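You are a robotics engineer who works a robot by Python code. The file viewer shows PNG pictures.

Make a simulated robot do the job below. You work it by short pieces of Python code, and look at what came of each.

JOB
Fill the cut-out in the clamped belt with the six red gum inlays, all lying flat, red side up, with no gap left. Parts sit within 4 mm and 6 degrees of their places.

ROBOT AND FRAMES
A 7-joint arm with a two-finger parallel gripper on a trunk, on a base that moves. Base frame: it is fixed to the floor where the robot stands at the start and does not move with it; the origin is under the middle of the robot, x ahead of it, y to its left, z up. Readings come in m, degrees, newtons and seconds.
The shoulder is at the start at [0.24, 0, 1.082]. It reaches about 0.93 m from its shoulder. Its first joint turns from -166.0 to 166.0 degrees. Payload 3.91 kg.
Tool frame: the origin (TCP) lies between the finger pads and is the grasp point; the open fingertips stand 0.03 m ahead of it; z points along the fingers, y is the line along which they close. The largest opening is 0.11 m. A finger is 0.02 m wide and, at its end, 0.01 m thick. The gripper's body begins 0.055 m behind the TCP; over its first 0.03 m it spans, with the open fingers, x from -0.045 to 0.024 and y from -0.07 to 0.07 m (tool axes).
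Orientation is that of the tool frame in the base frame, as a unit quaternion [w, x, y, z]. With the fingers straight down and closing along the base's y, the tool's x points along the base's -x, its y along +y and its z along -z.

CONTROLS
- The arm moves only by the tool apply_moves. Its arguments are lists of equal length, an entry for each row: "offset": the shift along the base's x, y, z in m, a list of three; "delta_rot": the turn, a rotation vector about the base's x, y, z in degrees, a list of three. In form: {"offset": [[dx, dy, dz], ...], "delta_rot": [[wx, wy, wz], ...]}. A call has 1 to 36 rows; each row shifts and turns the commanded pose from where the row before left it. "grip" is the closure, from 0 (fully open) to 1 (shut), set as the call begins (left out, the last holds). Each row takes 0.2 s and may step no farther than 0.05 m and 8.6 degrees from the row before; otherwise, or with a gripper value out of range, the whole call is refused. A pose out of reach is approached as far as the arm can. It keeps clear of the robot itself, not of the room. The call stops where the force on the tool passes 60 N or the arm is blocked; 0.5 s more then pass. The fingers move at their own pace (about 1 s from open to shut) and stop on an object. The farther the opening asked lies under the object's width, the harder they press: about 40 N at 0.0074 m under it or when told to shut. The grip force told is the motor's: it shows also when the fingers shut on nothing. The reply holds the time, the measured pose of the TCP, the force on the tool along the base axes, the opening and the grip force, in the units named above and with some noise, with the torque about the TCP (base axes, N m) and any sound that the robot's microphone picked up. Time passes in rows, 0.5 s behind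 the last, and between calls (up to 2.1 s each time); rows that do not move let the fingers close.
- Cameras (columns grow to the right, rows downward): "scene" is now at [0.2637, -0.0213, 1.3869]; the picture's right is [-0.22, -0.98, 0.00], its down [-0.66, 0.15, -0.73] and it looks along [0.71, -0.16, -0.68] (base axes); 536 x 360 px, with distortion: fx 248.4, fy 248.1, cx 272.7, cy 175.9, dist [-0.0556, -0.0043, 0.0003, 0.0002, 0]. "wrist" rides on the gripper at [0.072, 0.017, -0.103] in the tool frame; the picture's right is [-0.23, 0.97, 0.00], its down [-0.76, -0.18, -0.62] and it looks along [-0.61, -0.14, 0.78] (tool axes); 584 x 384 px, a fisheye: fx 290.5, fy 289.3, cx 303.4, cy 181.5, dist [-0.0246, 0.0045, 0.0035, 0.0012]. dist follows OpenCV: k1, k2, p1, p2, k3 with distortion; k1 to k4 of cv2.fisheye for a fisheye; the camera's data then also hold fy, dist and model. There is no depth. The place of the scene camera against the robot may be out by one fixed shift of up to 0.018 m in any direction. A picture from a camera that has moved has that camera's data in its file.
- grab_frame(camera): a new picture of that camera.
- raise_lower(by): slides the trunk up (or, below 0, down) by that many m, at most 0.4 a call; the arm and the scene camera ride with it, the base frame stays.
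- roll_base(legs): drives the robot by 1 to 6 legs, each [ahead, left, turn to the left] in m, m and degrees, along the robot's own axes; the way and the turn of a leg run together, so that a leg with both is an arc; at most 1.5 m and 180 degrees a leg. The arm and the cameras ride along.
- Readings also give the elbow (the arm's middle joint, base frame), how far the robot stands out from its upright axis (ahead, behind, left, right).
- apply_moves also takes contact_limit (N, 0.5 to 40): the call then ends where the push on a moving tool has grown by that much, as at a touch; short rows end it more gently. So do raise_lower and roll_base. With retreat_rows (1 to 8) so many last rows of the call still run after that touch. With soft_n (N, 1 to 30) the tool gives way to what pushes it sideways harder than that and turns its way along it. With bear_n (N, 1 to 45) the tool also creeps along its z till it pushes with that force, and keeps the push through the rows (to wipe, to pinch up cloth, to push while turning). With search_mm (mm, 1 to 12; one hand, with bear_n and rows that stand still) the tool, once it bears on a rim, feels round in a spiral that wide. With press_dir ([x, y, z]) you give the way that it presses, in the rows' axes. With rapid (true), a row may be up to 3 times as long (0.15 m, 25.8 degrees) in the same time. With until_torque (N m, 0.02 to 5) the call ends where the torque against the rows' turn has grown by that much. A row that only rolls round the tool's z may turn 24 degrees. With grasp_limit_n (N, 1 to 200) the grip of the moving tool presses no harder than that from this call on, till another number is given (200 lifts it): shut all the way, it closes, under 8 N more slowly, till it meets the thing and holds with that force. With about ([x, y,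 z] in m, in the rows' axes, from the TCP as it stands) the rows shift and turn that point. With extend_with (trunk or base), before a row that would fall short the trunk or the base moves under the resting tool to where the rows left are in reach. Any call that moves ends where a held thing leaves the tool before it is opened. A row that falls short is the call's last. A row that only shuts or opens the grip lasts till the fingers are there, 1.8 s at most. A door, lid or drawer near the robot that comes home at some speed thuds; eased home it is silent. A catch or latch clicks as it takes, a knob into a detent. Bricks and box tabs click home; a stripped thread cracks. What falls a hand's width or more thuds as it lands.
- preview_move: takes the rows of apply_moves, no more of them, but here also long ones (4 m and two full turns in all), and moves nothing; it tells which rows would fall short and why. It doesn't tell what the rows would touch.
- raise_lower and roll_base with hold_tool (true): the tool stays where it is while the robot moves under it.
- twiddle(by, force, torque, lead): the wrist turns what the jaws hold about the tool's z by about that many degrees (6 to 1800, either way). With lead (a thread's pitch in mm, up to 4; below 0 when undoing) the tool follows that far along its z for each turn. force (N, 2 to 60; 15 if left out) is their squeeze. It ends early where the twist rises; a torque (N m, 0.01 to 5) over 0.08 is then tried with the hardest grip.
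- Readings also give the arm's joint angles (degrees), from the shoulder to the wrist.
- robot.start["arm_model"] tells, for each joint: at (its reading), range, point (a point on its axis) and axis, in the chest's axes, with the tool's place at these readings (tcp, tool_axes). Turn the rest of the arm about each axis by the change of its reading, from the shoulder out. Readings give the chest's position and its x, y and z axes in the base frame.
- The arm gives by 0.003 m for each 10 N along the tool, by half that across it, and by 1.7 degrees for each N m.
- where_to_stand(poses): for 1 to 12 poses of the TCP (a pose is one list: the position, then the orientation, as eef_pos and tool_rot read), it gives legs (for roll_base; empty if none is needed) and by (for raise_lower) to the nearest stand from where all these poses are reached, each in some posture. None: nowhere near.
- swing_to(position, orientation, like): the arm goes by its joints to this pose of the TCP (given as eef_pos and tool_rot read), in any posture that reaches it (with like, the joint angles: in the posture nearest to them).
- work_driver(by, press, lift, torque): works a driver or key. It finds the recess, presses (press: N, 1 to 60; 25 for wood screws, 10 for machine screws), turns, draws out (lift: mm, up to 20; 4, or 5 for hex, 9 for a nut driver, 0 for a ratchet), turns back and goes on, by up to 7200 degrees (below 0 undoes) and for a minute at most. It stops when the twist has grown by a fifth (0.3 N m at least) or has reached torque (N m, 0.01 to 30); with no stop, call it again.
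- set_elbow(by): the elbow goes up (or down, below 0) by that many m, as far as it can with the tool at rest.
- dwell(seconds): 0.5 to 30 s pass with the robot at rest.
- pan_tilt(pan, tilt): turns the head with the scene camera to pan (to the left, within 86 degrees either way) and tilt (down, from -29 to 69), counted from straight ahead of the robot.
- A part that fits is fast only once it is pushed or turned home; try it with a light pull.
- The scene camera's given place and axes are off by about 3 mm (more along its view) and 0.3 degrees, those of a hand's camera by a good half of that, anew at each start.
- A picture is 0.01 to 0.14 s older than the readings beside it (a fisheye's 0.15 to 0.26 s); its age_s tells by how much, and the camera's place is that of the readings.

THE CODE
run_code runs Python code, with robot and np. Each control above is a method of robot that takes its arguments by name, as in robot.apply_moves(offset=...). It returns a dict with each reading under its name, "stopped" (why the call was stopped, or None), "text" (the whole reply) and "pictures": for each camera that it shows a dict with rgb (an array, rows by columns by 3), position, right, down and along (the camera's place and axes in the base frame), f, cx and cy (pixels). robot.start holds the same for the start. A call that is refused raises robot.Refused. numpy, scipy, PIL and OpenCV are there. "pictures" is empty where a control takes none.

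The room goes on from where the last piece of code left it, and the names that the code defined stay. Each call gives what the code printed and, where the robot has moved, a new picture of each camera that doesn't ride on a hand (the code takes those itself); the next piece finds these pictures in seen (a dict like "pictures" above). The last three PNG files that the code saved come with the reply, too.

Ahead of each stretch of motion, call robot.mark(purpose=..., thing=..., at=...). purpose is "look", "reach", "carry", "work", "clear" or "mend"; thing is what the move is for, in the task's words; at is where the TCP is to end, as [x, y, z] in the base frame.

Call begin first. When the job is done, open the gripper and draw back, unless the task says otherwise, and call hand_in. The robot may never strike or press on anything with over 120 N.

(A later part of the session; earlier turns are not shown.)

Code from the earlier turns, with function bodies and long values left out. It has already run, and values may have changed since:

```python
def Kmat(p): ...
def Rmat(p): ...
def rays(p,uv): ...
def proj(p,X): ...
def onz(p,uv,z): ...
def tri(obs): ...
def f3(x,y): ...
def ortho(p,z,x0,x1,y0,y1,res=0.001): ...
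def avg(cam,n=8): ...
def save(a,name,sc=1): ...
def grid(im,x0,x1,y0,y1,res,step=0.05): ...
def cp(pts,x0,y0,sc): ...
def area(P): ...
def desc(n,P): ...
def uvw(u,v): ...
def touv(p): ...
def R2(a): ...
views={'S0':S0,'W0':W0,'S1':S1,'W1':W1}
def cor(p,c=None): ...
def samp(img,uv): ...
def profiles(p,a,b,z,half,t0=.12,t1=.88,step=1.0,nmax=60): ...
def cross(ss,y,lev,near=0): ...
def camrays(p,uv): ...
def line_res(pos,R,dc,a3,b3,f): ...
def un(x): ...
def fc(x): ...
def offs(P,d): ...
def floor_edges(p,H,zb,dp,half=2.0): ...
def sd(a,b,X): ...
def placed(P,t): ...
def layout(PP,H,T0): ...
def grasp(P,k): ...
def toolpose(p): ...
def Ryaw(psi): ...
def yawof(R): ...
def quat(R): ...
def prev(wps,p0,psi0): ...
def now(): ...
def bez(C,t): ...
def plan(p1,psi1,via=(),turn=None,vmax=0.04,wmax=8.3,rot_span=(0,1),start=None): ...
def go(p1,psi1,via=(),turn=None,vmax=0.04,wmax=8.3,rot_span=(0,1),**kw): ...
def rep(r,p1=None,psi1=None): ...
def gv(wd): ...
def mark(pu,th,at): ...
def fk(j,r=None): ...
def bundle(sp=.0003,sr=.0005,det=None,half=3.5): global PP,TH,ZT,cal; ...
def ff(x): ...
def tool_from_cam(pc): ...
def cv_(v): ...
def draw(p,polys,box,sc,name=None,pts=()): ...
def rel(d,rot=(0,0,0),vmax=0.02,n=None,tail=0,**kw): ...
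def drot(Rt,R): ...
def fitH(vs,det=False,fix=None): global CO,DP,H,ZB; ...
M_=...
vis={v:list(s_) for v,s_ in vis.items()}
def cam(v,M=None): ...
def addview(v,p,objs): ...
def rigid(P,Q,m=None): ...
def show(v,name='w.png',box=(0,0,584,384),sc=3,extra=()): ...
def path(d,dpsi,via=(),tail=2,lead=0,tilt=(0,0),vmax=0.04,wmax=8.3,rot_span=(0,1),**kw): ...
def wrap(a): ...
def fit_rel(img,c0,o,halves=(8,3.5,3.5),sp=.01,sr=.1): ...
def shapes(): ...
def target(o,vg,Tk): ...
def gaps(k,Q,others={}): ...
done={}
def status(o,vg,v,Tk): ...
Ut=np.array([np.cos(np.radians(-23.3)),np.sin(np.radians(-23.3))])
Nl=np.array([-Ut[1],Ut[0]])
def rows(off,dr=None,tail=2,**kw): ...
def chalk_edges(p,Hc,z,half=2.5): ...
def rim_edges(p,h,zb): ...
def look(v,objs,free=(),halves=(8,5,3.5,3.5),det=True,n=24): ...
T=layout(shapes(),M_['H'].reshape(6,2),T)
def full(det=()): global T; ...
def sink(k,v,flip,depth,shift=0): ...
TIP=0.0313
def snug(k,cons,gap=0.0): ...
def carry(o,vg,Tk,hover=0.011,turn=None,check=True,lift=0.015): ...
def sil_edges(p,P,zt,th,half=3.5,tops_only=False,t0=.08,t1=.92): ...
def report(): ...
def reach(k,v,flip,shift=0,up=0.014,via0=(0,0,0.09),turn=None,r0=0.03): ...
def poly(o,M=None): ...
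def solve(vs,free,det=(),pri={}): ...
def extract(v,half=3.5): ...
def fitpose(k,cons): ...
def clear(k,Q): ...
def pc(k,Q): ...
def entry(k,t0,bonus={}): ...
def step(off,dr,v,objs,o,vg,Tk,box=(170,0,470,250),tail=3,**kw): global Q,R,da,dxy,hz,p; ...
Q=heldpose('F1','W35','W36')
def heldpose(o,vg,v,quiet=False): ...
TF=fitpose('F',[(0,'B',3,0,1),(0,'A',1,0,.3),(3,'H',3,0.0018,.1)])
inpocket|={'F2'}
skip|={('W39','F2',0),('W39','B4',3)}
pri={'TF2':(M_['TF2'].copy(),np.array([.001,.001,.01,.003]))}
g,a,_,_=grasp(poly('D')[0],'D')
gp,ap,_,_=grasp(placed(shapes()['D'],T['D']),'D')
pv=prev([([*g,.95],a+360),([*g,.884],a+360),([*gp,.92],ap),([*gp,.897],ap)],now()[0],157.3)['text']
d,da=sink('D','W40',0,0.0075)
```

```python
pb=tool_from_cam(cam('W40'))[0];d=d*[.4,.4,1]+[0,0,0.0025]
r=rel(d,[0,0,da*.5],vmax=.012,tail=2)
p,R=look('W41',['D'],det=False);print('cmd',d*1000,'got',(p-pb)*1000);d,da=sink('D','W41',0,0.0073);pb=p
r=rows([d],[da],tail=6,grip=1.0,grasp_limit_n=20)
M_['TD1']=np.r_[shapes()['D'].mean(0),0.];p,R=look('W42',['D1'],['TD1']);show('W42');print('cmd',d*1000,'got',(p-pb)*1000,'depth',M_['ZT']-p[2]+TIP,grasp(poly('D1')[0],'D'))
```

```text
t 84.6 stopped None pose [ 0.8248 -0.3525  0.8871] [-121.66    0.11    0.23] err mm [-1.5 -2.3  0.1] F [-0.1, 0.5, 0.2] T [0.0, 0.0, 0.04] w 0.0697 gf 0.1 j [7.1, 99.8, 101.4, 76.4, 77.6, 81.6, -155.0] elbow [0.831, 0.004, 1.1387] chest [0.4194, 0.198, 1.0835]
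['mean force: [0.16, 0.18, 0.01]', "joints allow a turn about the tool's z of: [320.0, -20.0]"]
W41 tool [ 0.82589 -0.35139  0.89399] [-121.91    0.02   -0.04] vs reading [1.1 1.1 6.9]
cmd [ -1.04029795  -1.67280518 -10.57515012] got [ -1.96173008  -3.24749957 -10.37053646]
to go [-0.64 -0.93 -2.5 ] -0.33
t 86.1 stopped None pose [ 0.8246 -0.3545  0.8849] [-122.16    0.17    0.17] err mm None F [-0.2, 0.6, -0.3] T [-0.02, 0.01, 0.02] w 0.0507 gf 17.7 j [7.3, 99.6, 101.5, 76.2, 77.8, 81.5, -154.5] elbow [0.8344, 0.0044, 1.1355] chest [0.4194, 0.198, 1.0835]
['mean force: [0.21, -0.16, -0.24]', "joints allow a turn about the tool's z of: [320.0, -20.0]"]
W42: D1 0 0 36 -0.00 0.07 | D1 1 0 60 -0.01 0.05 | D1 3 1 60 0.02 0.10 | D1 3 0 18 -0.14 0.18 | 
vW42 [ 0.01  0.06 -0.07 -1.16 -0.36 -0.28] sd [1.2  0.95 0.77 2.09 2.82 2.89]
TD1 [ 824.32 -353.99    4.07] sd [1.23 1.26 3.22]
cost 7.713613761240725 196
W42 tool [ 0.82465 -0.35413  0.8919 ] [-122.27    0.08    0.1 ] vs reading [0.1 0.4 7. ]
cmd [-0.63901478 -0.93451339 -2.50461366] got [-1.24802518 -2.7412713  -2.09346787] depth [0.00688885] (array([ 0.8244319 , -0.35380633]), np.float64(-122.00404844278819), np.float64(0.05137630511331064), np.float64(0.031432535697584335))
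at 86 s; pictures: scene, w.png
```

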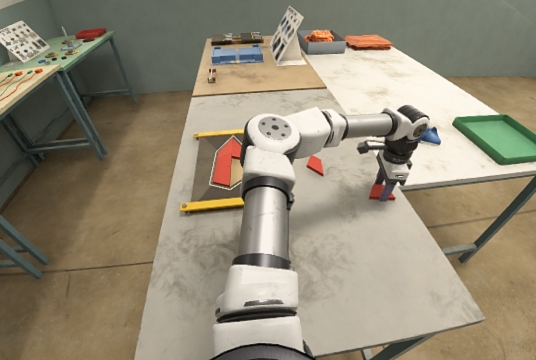

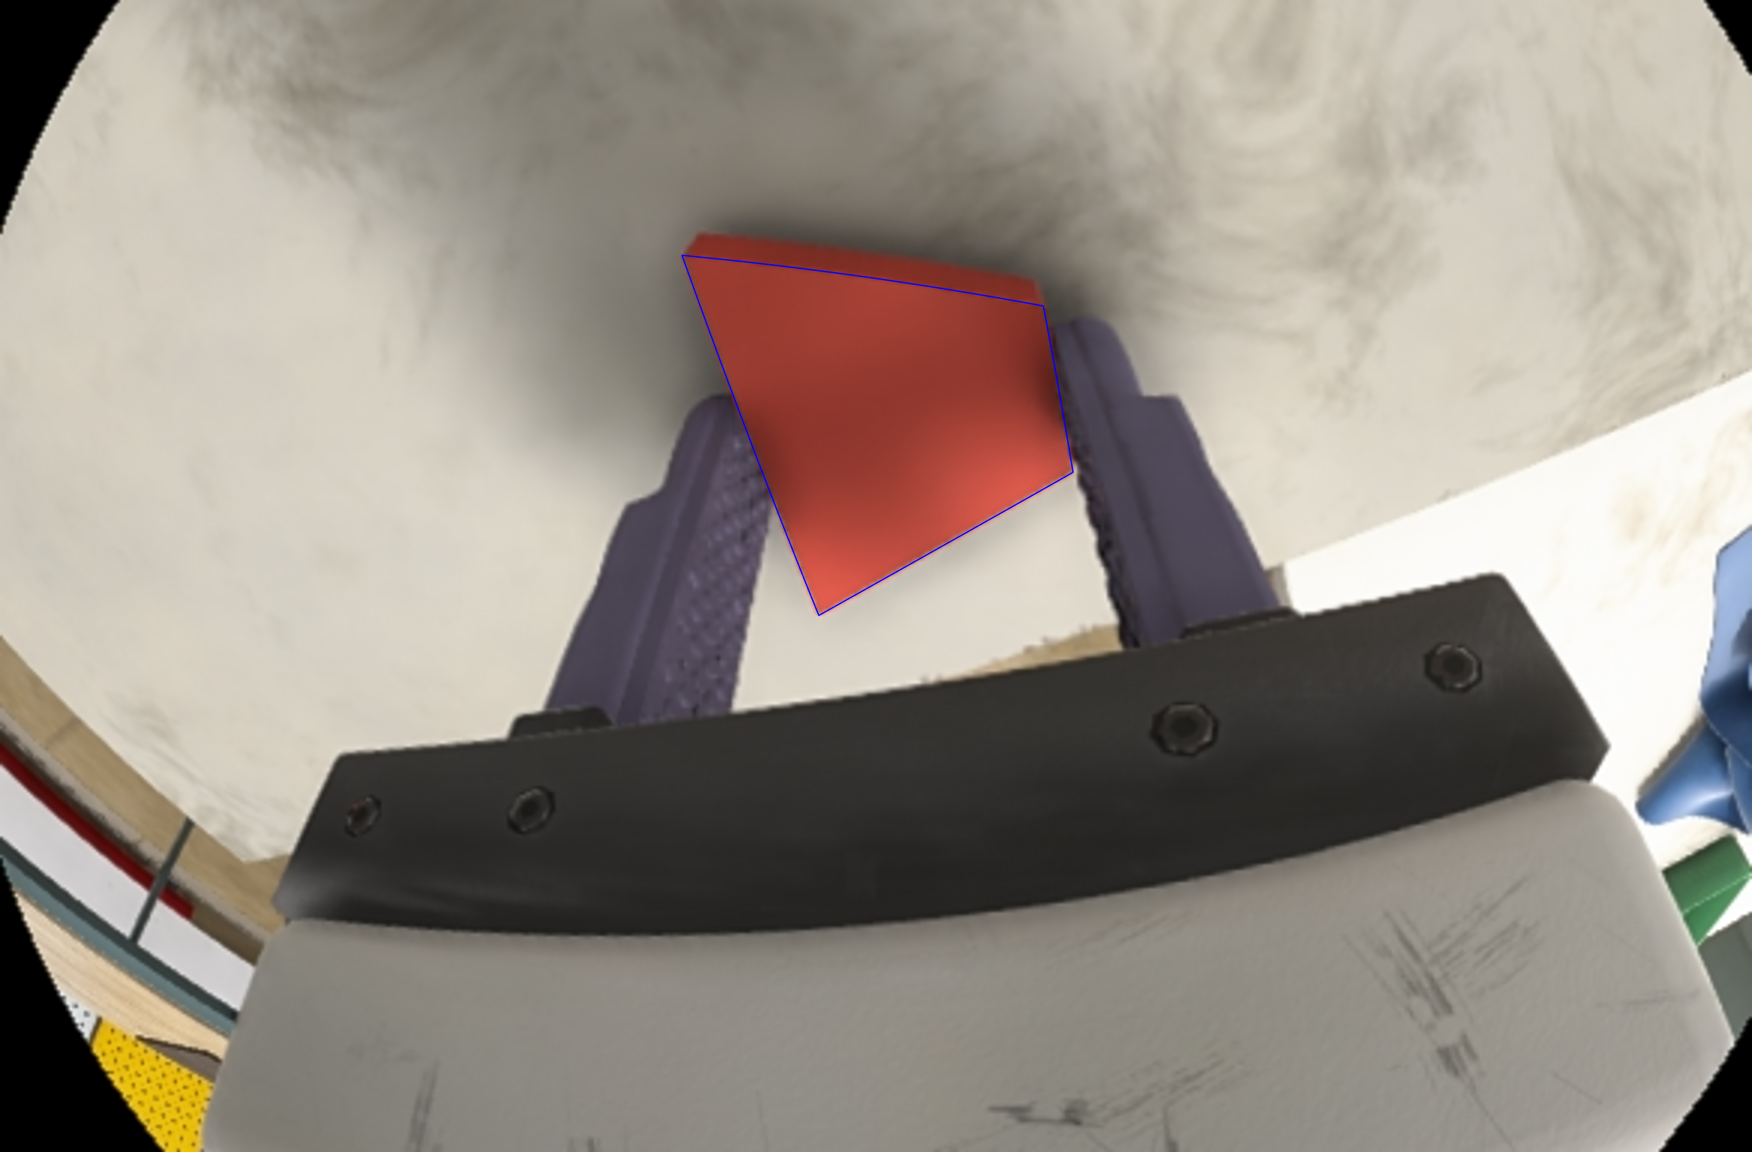

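```python
TDc=fitpose('D',[(0,'A',1,0,1),(0,'C',3,0,1),(3,'F',1,0,.1)])
TFh=fitpose('F',[(0,'B',3,0.2,1),(3,'H',3,0.0,.1)]);fpush=(TFh-M_['TF2'])[:2]@Ut;print('F to go',fpush)
TD=TDc+np.r_[fpush*Ut,0];TDh=TDc+np.r_[-0.0025*Nl-0.005*Ut,0]
def carry(o,vg,Tk,hover=0.012,lift=0.015):
    xy,psi,hb=target(o,vg,Tk);p,R=tool_from_cam(cam(vg));d=np.r_[xy,M_['ZB'][0]+hover+hb-lift]-p;dp=wrap(psi-yawof(R)[0])
    mark('carry','red gum inlay',[*xy,0.901]);print('carry',d,dp)
    r=rows([[0,0,lift*.4],[0,0,lift*.6]],tail=0);c=fit_rel(avg('wrist',16),cam(vg),o)
    if r['stopped'] or np.linalg.norm(c['position']-cam(vg)['position'])>0.006: raise RuntimeError('hold changed')
    return path(d,dp,via=[[0,0,0.05],d+[0,0,0.05],d+[0,0,0.035]],rot_span=(0.0,.94),tail=3)
r=carry('D1','W42',TDh)
skip|={(v,o,i) for v in ['W%d'%n for n in range(43,70)] for o,i in (('F2',0),('B4',3))}
p,R=look('W43',['H','A2','B4','F2','E']);dxy,da,hz=status('D1','W42','W43',TDc);Q=heldpose('D1','W42','W43');pc('D',Q);show('W43',extra=[(Q,0,(0,255,255))]);
```

```text
walls [(2, [1.1, 1.07])] F [0.12, -0.11] A [-0.07, -0.04] C [0.04, 0.03] 
 walls [(2, [-191.72, -191.74]), (3, [-0.08, -0.21])] 
F to go -0.3502697793629786
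carry [0.29893203 0.31862232 0.01248693] -80.84258602430208
t 87.0 stopped None pose [ 0.8241 -0.3529  0.8999] [-122.25    0.06    0.23] err mm None F [0.1, 0.2, -0.2] T [-0.01, -0.01, -0.01] w 0.0507 gf 17.7 j [7.4, 100.8, 100.7, 76.0, 76.8, 82.7, -154.4] elbow [0.831, 0.0057, 1.1442] chest [0.4195, 0.1979, 1.0834]
["joints allow a turn about the tool's z of: [320.0, -20.0]"]
in-hand shift mm [-0.27 -0.25 -0.42] rot deg [ 0.19  0.08 -0.03] rms 0.07 [(0, 36), (1, 60), (3, 60)]
t 90.5 stopped None pose [ 1.1227 -0.0322  0.9106] [156.77  -0.14   0.24] err mm [-0.3  2.1 -1.8] F [-0.4, 0.3, -0.6] T [0.01, -0.01, 0.0] w 0.0507 gf 18.0 j [-29.5, 96.5, 94.9, 66.5, 82.3, 88.2, -28.5] elbow [0.8712, 0.2294, 1.1247] chest [0.42, 0.1988, 1.0844]
['mean force: [-0.06, 0.03, -0.67]', "joints allow a turn about the tool's z of: [200.0, -140.0]"]
W43: c 1 0 43 0.04 0.24 | c 2 0 46 -0.19 0.12 | c 4 0 16 -0.06 0.06 | c 5 0 67 -0.13 0.10 | A2 1 0 13 -0.95 0.64 | A2 3 0 60 0.16 0.12 | B4 0 0 12 0.08 0.04 | B4 1 0 57 -0.02 0.06 | F2 1 0 60 -0.02 0.09 | F2 2 0 57 0.13 0.11 | E 0 1 17 0.05 0.09 | E 3 1 13 0.03 0.07 | f 1 0 42 0.01 0.13 | 
vW43 [ 0.64 -0.2   0.83  1.82  8.   -8.17] sd [0.05 0.08 0.03 0.48 0.27 0.36]
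cost 61.84471742999241 525
W43 tool [ 1.12209 -0.03344  0.91654] [157.32  -0.17  -0.03] vs reading [-0.6 -1.2  5.9]
 in hand [-0.08  0.09] 0.04 1 0 56 -0.01 | 3 1 60 -0.01 | 
need xy mm [ 6.93 -1.76] yaw -0.47 bottom over belt [9.2 9.  9.2 9.2] tips over belt [14.3]
 walls [(2, [-0.02, 0.21])] F [6.13, 6.33] A [0.78, 1.16] C [1.24, 1.47] 
 in hand [-0.08  0.09] 0.04 1 0 56 -0.01 | 3 1 60 -0.01 | 
 clear {'w2': -0.02, 'A': 0.78, 'C': 1.24, 'F': 6.13}
at 91 s; pictures: scene, w.png
```

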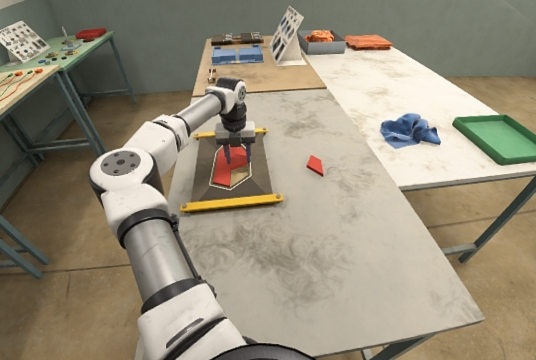

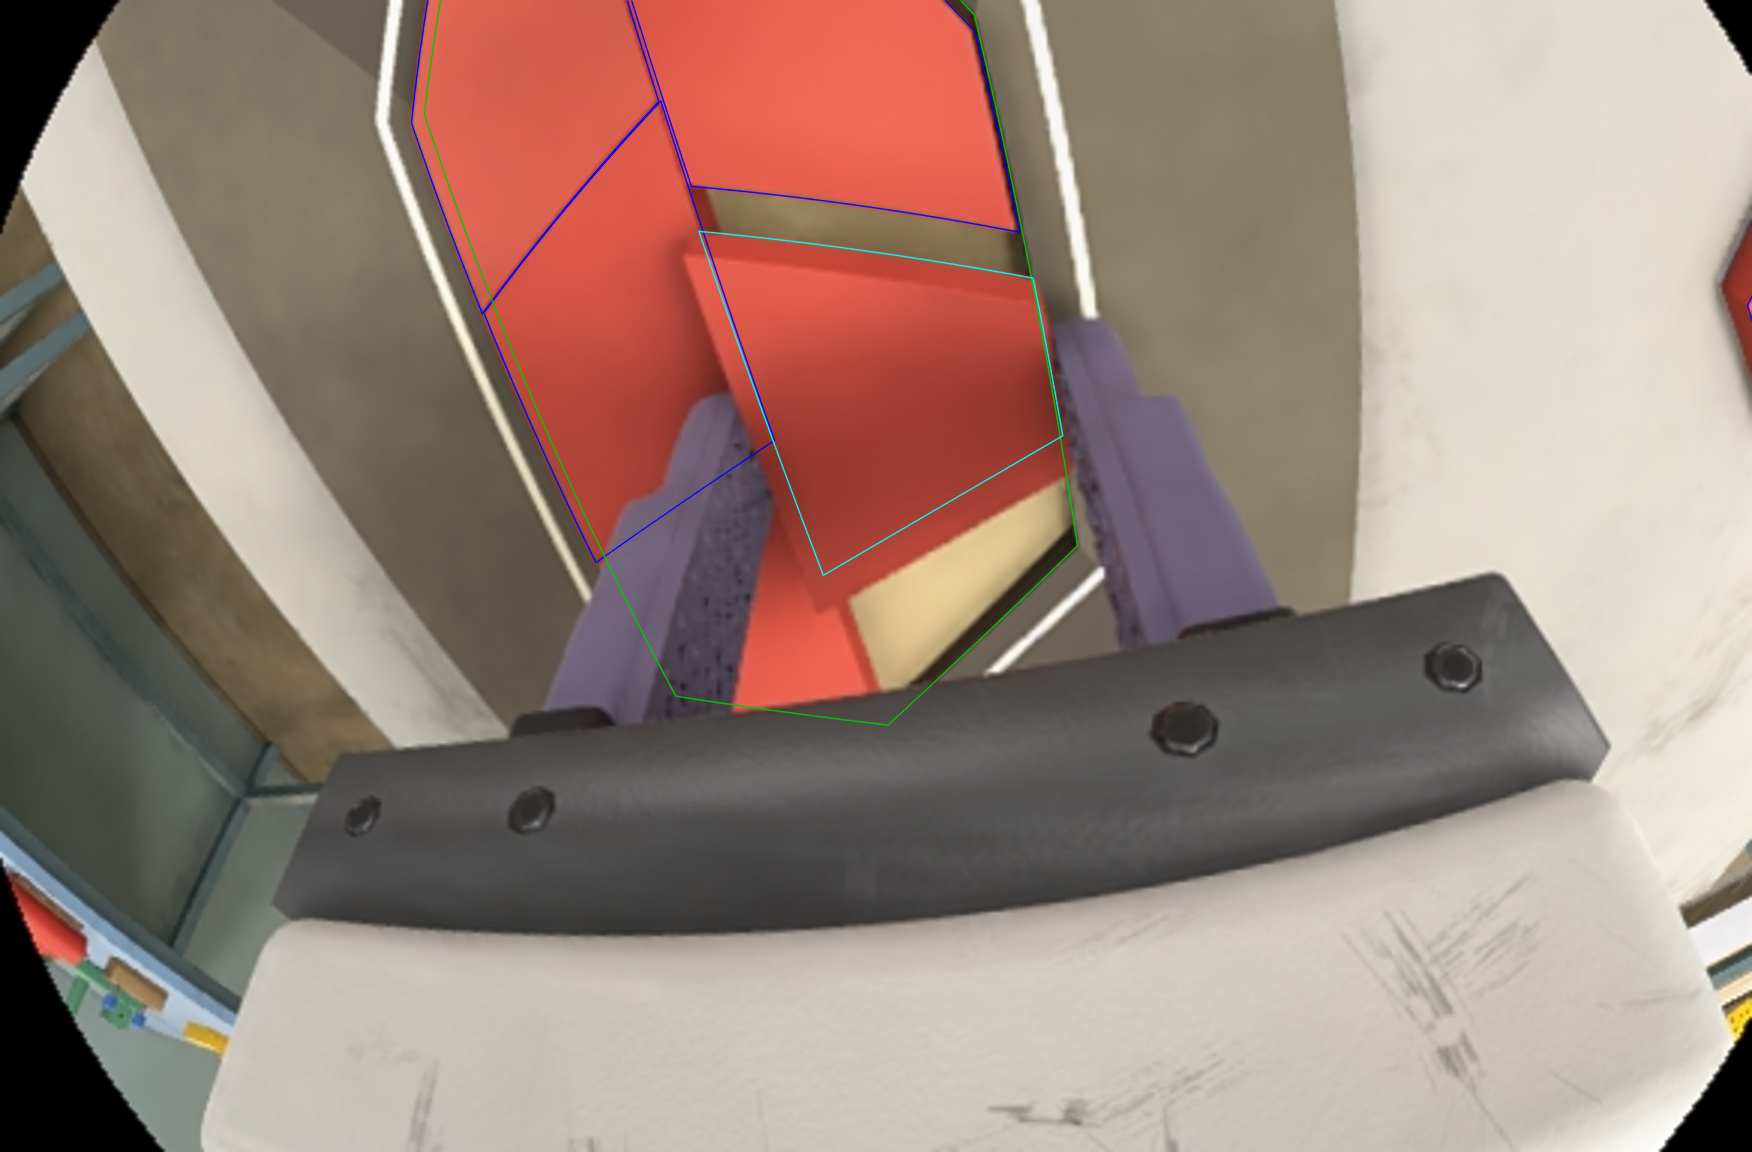

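```python
skip|={(v,'A2',1) for v in ['W%d'%n for n in range(43,70)]};extract('W43');full()
TDc=fitpose('D',[(0,'A',1,0,1),(0,'C',3,0,1),(3,'F',1,0,.1)])
TFh=fitpose('F',[(0,'B',3,0.0001,1),(3,'H',3,0.0,.1)]);fpush=(TFh-M_['TF2'])[:2]@Ut;print('F to go',fpush)
PF=placed(shapes()['F'],TFh);n1=(sd(PF[1],PF[2],poly('F2')[0][1:3])).mean()/np.sin(np.radians(67.9));print('D push',n1)
TD=TDc+np.r_[n1*Ut,0];dxy,da,hz=status('D1','W42','W43',TD);mu=dxy@Ut;mn=dxy@Nl;print(mu,mn)
assert 0.008<mu<0.014 and 0<mn<0.003
off=[[*(-0.0007*Nl+0.001*Ut),-0.0045],[*(0.001*Ut),-0.0038],[*(0.004*Ut+0.0005*Nl),0],[*(0.003*Ut+0.0005*Nl),0],[*((mu-0.009+0.0008)*Ut+(mn-0.0003+0.0008)*Nl),0]]
r=step(off,[da*.5,da*.3],'W44',['H','B4','A2','E'],'D1','W42',TD,box=(120,0,400,250))
```

```text
gaps wall/join mm [0.21777357 0.7603254 ] rms 0.08 max 0.17
{'ZT': array([0.86781]), 'TH': array([0.01202]), 'ZB': array([0.87134]), 'CO': array([0.0093])} proud {'B': np.float64(4.68), 'A': np.float64(4.68), 'C': np.float64(4.68), 'F': np.float64(4.68)}
B walls [(4, [-0.14, -0.01]), (5, [-0.26, -0.21])] A [0.07, 0.15] F [0.95, 0.65] 
A walls [(5, [0.09, 0.11])] B [0.15, 0.07] C [-0.05, -0.0] F [0.75, 0.66] 
C walls [(5, [-0.09, -0.13]), (0, [1.37, 1.28])] A [-0.0, -0.05] 
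F walls [(2, [0.6, 0.59]), (3, [1.79, 1.98])] B [0.65, 0.95] A [0.66, 0.75] 
 walls [(2, [1.15, 1.04])] F [0.11, -0.09] A [-0.08, -0.04] C [0.04, 0.03] 
 walls [(2, [1.47, 1.34]), (3, [0.08, -0.08])] B [0.1, 0.1] A [-0.19, -0.17] 
F to go 0.005086870407620832
D push 0.004699000443688087
 in hand [-0.08  0.09] 0.04 1 0 56 -0.02 | 3 1 60 -0.01 | 
need xy mm [11.32 -3.56] yaw -0.47 bottom over belt [9.3 9.2 9.3 9.3] tips over belt [14.4]
 walls [(2, [-0.05, 0.1])] F [6.12, 6.34] A [0.85, 1.24] C [1.33, 1.56] 
0.011803134369975245 0.0012072632451751437
t 92.2 stopped None pose [ 1.1308 -0.0383  0.905 ] [156.87   0.71   0.44] err mm None F [-11.0, 3.1, -0.8] T [0.11, 0.32, 0.11] w 0.0507 gf 17.4 j [-27.0, 95.7, 95.3, 61.8, 82.2, 88.7, -26.3] elbow [0.872, 0.2107, 1.1209] chest [0.4184, 0.1986, 1.0842]
['mean force: [-10.81, 3.05, 0.4]', "joints allow a turn about the tool's z of: [190.0, -150.0]"]
W44 tool [ 1.13136 -0.03795  0.9115 ] [156.71   0.67   0.31] vs reading [0.6 0.4 6.5]
cmd [12.37 -3.14 -8.3 ] got [ 9.18 -4.42 -5.54]
 in hand [0.1  0.06] 0.03 1 0 58 -0.00 | 3 0 34 0.01 | 
need xy mm [2.67 0.86] yaw 0.12 bottom over belt [3.2 4.2 4.  3.6] tips over belt [8.9]
 walls [(2, [-0.71, -0.88])] F [-2.94, -3.26] A [1.84, 1.76] C [1.84, 1.79] 
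 in hand [0.1  0.06] 0.03 1 0 58 -0.00 | 3 0 34 0.01 | 
 clear {'w2': -0.88, 'A': 1.76, 'C': 1.79, 'F': -3.26}
at 92 s; pictures: scene, w.png
```

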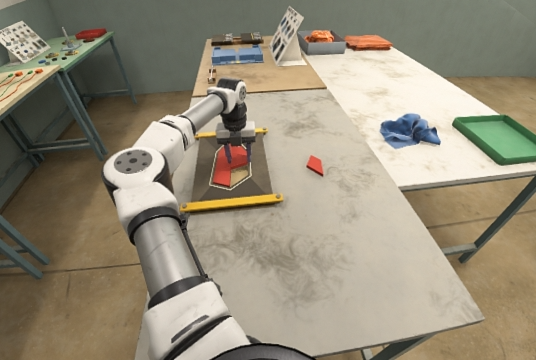

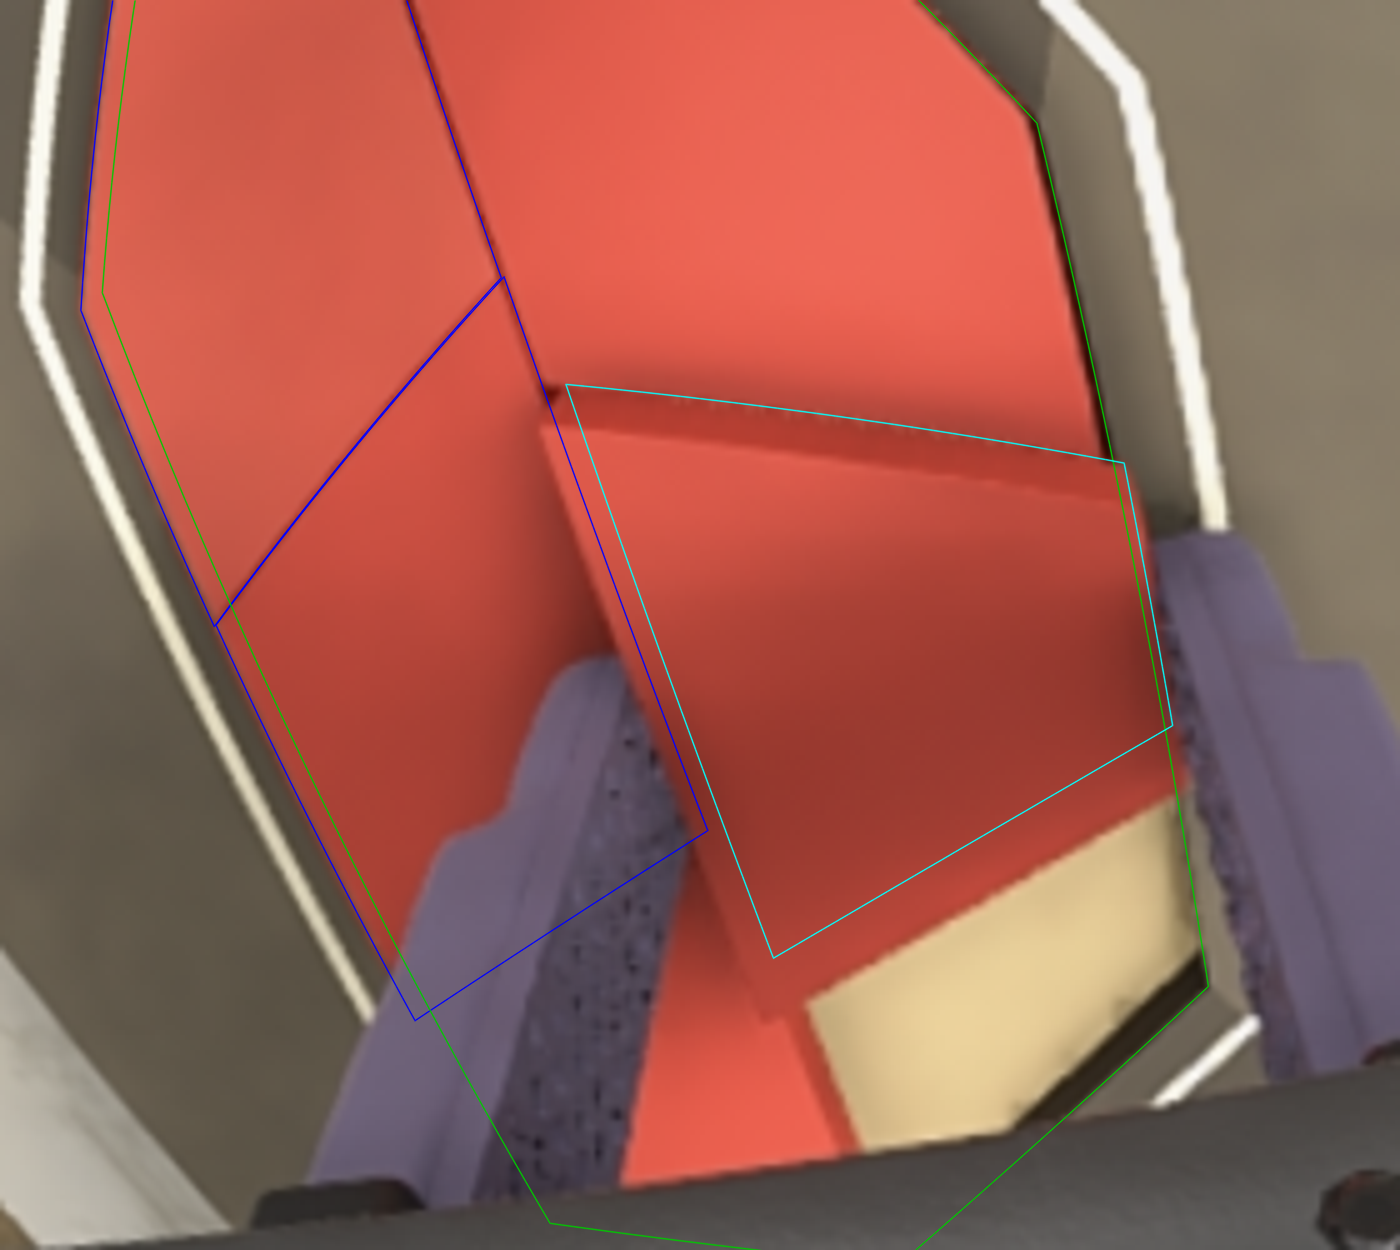

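```python
M_['TF3']=M_['TF2']+np.r_[0.0034*Ut,0];inpocket.add('F3');skip|={(v,'F3',i) for v in ['W%d'%n for n in range(43,70)] for i in (0,1)}
vis['W44'].append('F3');pri={'TF3':(M_['TF3'].copy(),np.array([.0003,.0003,.002]))}
extract('W44');solve(['W44'],['vW44','TF3'],pri=pri,det=['W44']);done['F']='F3';report()
TD=fitpose('D',[(0,'A',1,0,1),(0,'C',3,0,1),(3,'F',1,0,.1)])
M_['TD2']=TD.copy();inpocket.add('D2');done['D']='D2';TE=fitpose('E',[(0,'C',3,0,1),(3,'D',1,0,.1)]);pc('E',placed(shapes()['E'],TE));del done['D'];del M_['TD2']
r=step([[*(-0.0036*Ut+0.0003*Nl),-0.0012],[*(0.0005*Nl),-0.0016],[*(0.0004*Ut+0.0009*Nl),0]],[0.05],'W45',['H','B4','A2','E'],'D1','W42',TD,box=(120,0,400,250))
```

```text
W44: c 1 0 20 0.01 0.25 | c 2 0 36 -0.01 0.09 | c 4 0 26 -0.01 0.06 | c 5 0 60 -0.07 0.07 | B4 0 0 21 0.05 0.04 | B4 1 0 57 -0.05 0.06 | A2 3 0 54 0.12 0.11 | E 0 1 11 0.01 0.08 | E 3 1 7 0.08 0.11 | F3 2 0 58 0.01 0.09 | f 1 0 23 0.02 0.11 | 
vW44 [-0.29 -0.05  0.76  0.57 -1.42  0.17] sd [0.08 0.19 0.07 0.89 0.36 0.51]
TF3 [1188.18  -60.65 1279.03] sd [0.28 0.12 1.53]
cost 24.55343455466605 398
B proud 4.68 walls [(4, [-0.14, -0.01]), (5, [-0.26, -0.21])] A [0.07, 0.15] F [1.04, 0.98] 
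A proud 4.68 walls [(5, [0.09, 0.11])] B [0.15, 0.07] C [-0.05, -0.0] F [0.79, 0.75] 
C proud 4.68 walls [(5, [-0.09, -0.13]), (0, [1.37, 1.28])] A [-0.0, -0.05] 
F proud 4.68 walls [(2, [0.54, 0.43]), (3, [0.07, -0.01])] B [0.98, 1.04] A [0.75, 0.79] 
 walls [(2, [1.07, 0.97])] F [0.04, -0.02] A [-0.08, -0.04] C [0.04, 0.03] 
 walls [(1, [2.62, 3.19]), (2, [1.2, 1.4])] D [-0.24, 0.24] C [0.0, -0.0] 
 clear {'w0': 2.42, 'w1': 2.62, 'w2': 1.2, 'C': -0.0, 'D': -0.24}
t 93.5 stopped None pose [ 1.1315 -0.0351  0.9016] [156.91  -0.08   0.14] err mm None F [-3.3, -0.9, 1.6] T [0.04, 0.06, 0.12] w 0.0507 gf 17.8 j [-27.7, 95.5, 95.4, 62.8, 82.7, 87.7, -26.6] elbow [0.8729, 0.2158, 1.1131] chest [0.4188, 0.1984, 1.0841]
['mean force: [-3.3, -0.37, 1.98]', "joints allow a turn about the tool's z of: [190.0, -150.0]"]
W45 tool [ 1.13241 -0.03643  0.9081 ] [156.83  -0.11  -0.02] vs reading [ 0.9 -1.3  6.5]
cmd [-2.27  2.83 -2.8 ] got [ 1.05  1.52 -3.39]
 in hand [0.01 0.07] 0.08 1 0 57 -0.00 | 3 0 38 -0.00 | 
need xy mm [-0.06 -0.04] yaw -0.04 bottom over belt [0.4 0.3 0.4 0.4] tips over belt [5.5]
 walls [(2, [1.12, 1.04])] F [0.01, -0.02] A [-0.16, -0.09] C [-0.0, -0.0] 
 in hand [0.01 0.07] 0.08 1 0 57 -0.00 | 3 0 38 -0.00 | 
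 clear {'w2': 1.04, 'A': -0.16, 'C': -0.0, 'F': -0.02}
at 94 s; pictures: scene, w.png
```

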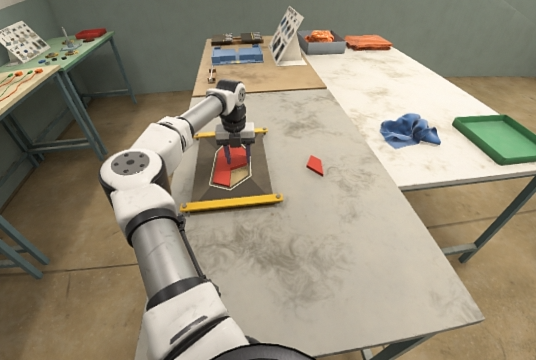

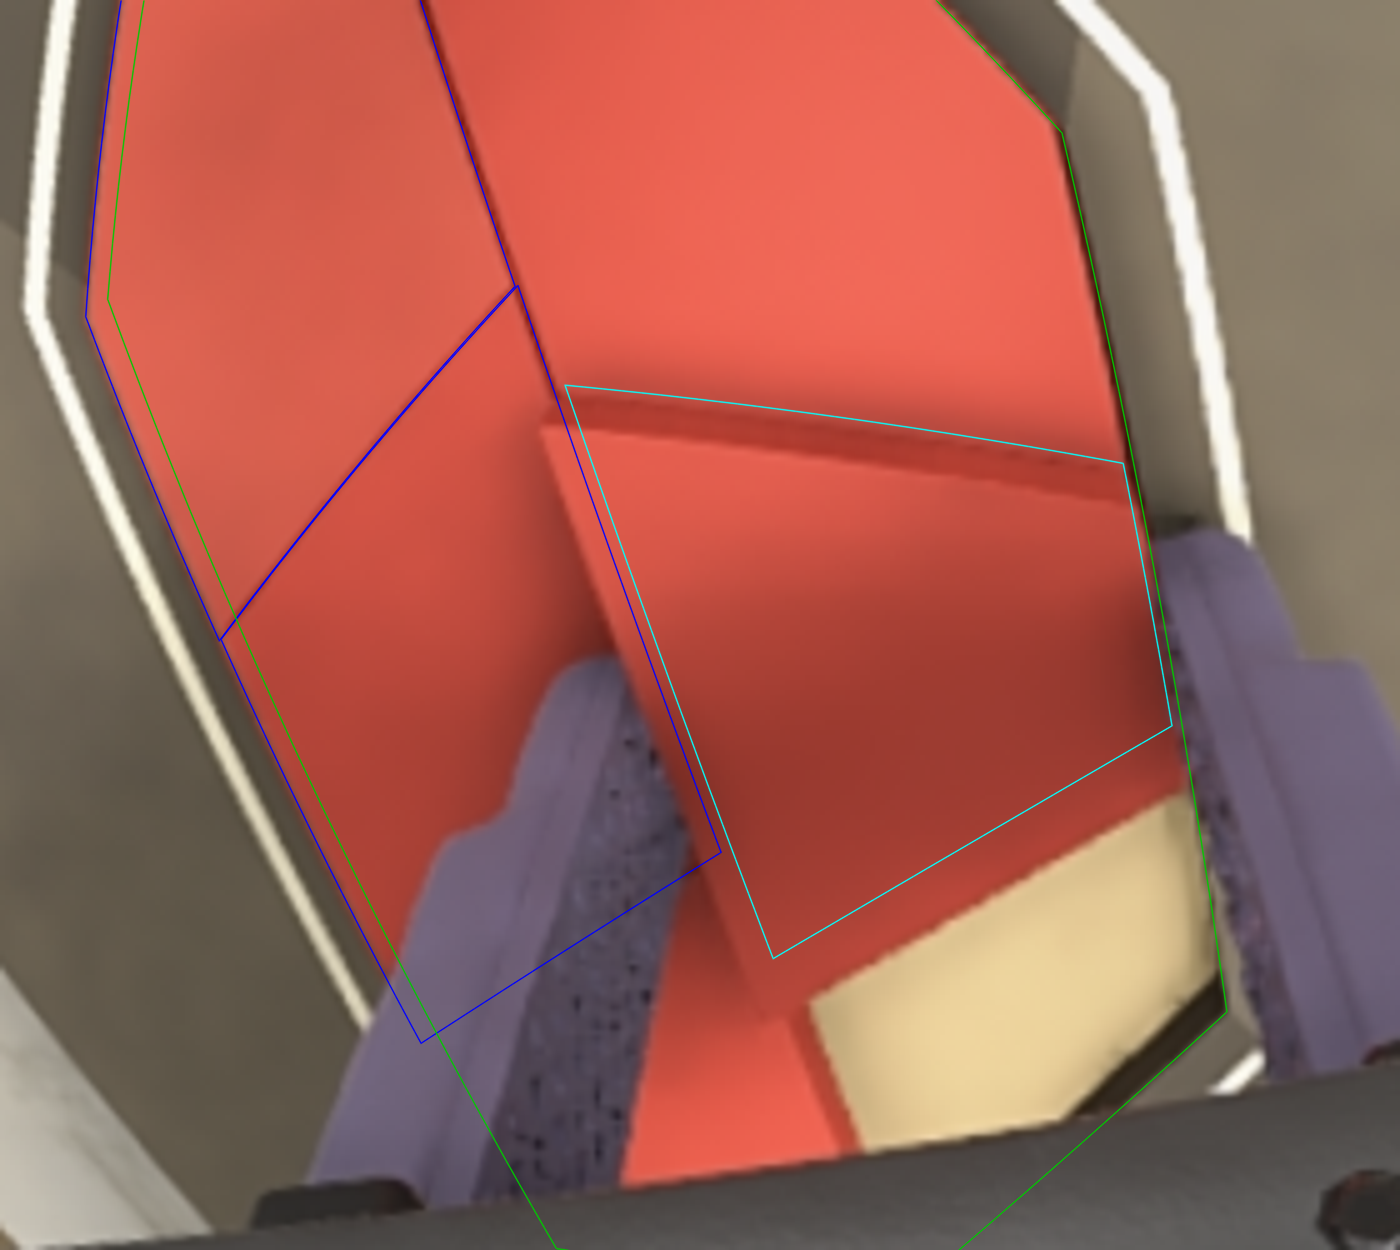

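```python
mark('clear','red gum inlay',now()[0])
r=rows([[*(-0.0006*Ut),0]],tail=4,grip=gv(0.061))
M_['TD2']=TD.copy();skip|={(v,'D2',i) for v in ['W%d'%n for n in range(46,70)] for i in (0,3)}
p,R=look('W46',['H','B4','A2','E'],det=False);vis['W46']+=['D2','F3']
pri={'TD2':(M_['TD2'].copy(),np.array([.001,.001,.01]))}
for hf in (6,3.5,3.5): extract('W46',hf);solve(['W46'],['vW46','TD2'],pri=pri)
solve(['W46'],['vW46','TD2'],pri=pri,det=['W46'])
done.update(D='D2');report();show('W46');save(views['W46']['rgb'][0:250,120:400],'c.png',5)
def nominal():
    for k,o in done.items(): e_=M_['T'+o][:3]-T[k];print(k,'off nominal u,n mm',round(e_[:2]@Ut*1000,2),round(e_[:2]@Nl*1000,2),'deg',round(wrap(np.degrees(e_[2])),2))
nominal()
```

```text
t 95.1 stopped None pose [ 1.1318 -0.0345  0.9016] [156.9   -0.12   0.21] err mm None F [0.4, -1.3, 2.3] T [0.06, 0.0, 0.0] w 0.0604 gf 0.1 j [-27.7, 95.6, 95.5, 62.8, 82.7, 87.7, -26.6] elbow [0.8755, 0.2151, 1.1149] chest [0.4189, 0.1984, 1.0841]
['mean force: [0.1, -1.29, 2.47]', "joints allow a turn about the tool's z of: [190.0, -150.0]"]
W46 tool [ 1.13279 -0.03579  0.90805] [156.84  -0.15   0.05] vs reading [ 0.9 -1.3  6.4]
W46: c 1 0 15 -0.01 0.38 | c 2 0 34 -0.02 0.12 | c 4 0 25 -0.03 0.04 | c 5 0 52 -0.03 0.07 | B4 0 0 20 0.02 0.04 | B4 1 0 59 -0.01 0.06 | A2 3 0 40 0.10 0.14 | D2 1 0 60 -0.00 0.08 | D2 2 0 45 0.01 0.20 | F3 2 0 59 0.08 0.23 | f 1 0 15 -0.03 0.15 | 
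vW46 [ 0.53 -1.03 -0.01  1.35  0.5   0.19] sd [0.15 0.31 0.11 1.51 0.73 1.29]
TD2 [ 1132.59   -36.69 -1407.64] sd [0.09 0.07 2.29]
cost 35.788423055569474 449
B proud 4.68 walls [(4, [-0.14, -0.01]), (5, [-0.26, -0.21])] A [0.07, 0.15] F [1.04, 0.98] 
A proud 4.68 walls [(5, [0.09, 0.11])] B [0.15, 0.07] C [-0.05, -0.0] D [0.39, 0.31] F [0.79, 0.75] 
C proud 4.68 walls [(5, [-0.09, -0.13]), (0, [1.37, 1.28])] A [-0.0, -0.05] D [0.48, 0.47] 
F proud 4.68 walls [(2, [0.54, 0.43]), (3, [0.07, -0.01])] D [-0.38, -0.36] B [0.98, 1.04] A [0.75, 0.79] 
D proud 4.68 walls [(2, [0.64, 0.56])] F [-0.36, -0.38] A [0.31, 0.39] C [0.47, 0.48] 
B off nominal u,n mm -0.4 0.5 deg 0.07
A off nominal u,n mm 0.5 0.16 deg -0.01
C off nominal u,n mm 1.31 0.24 deg 0.02
F off nominal u,n mm 0.9 0.23 deg 0.07
D off nominal u,n mm 2.28 0.52 deg 0.01
at 95 s; pictures: scene, w.png, c.png
```

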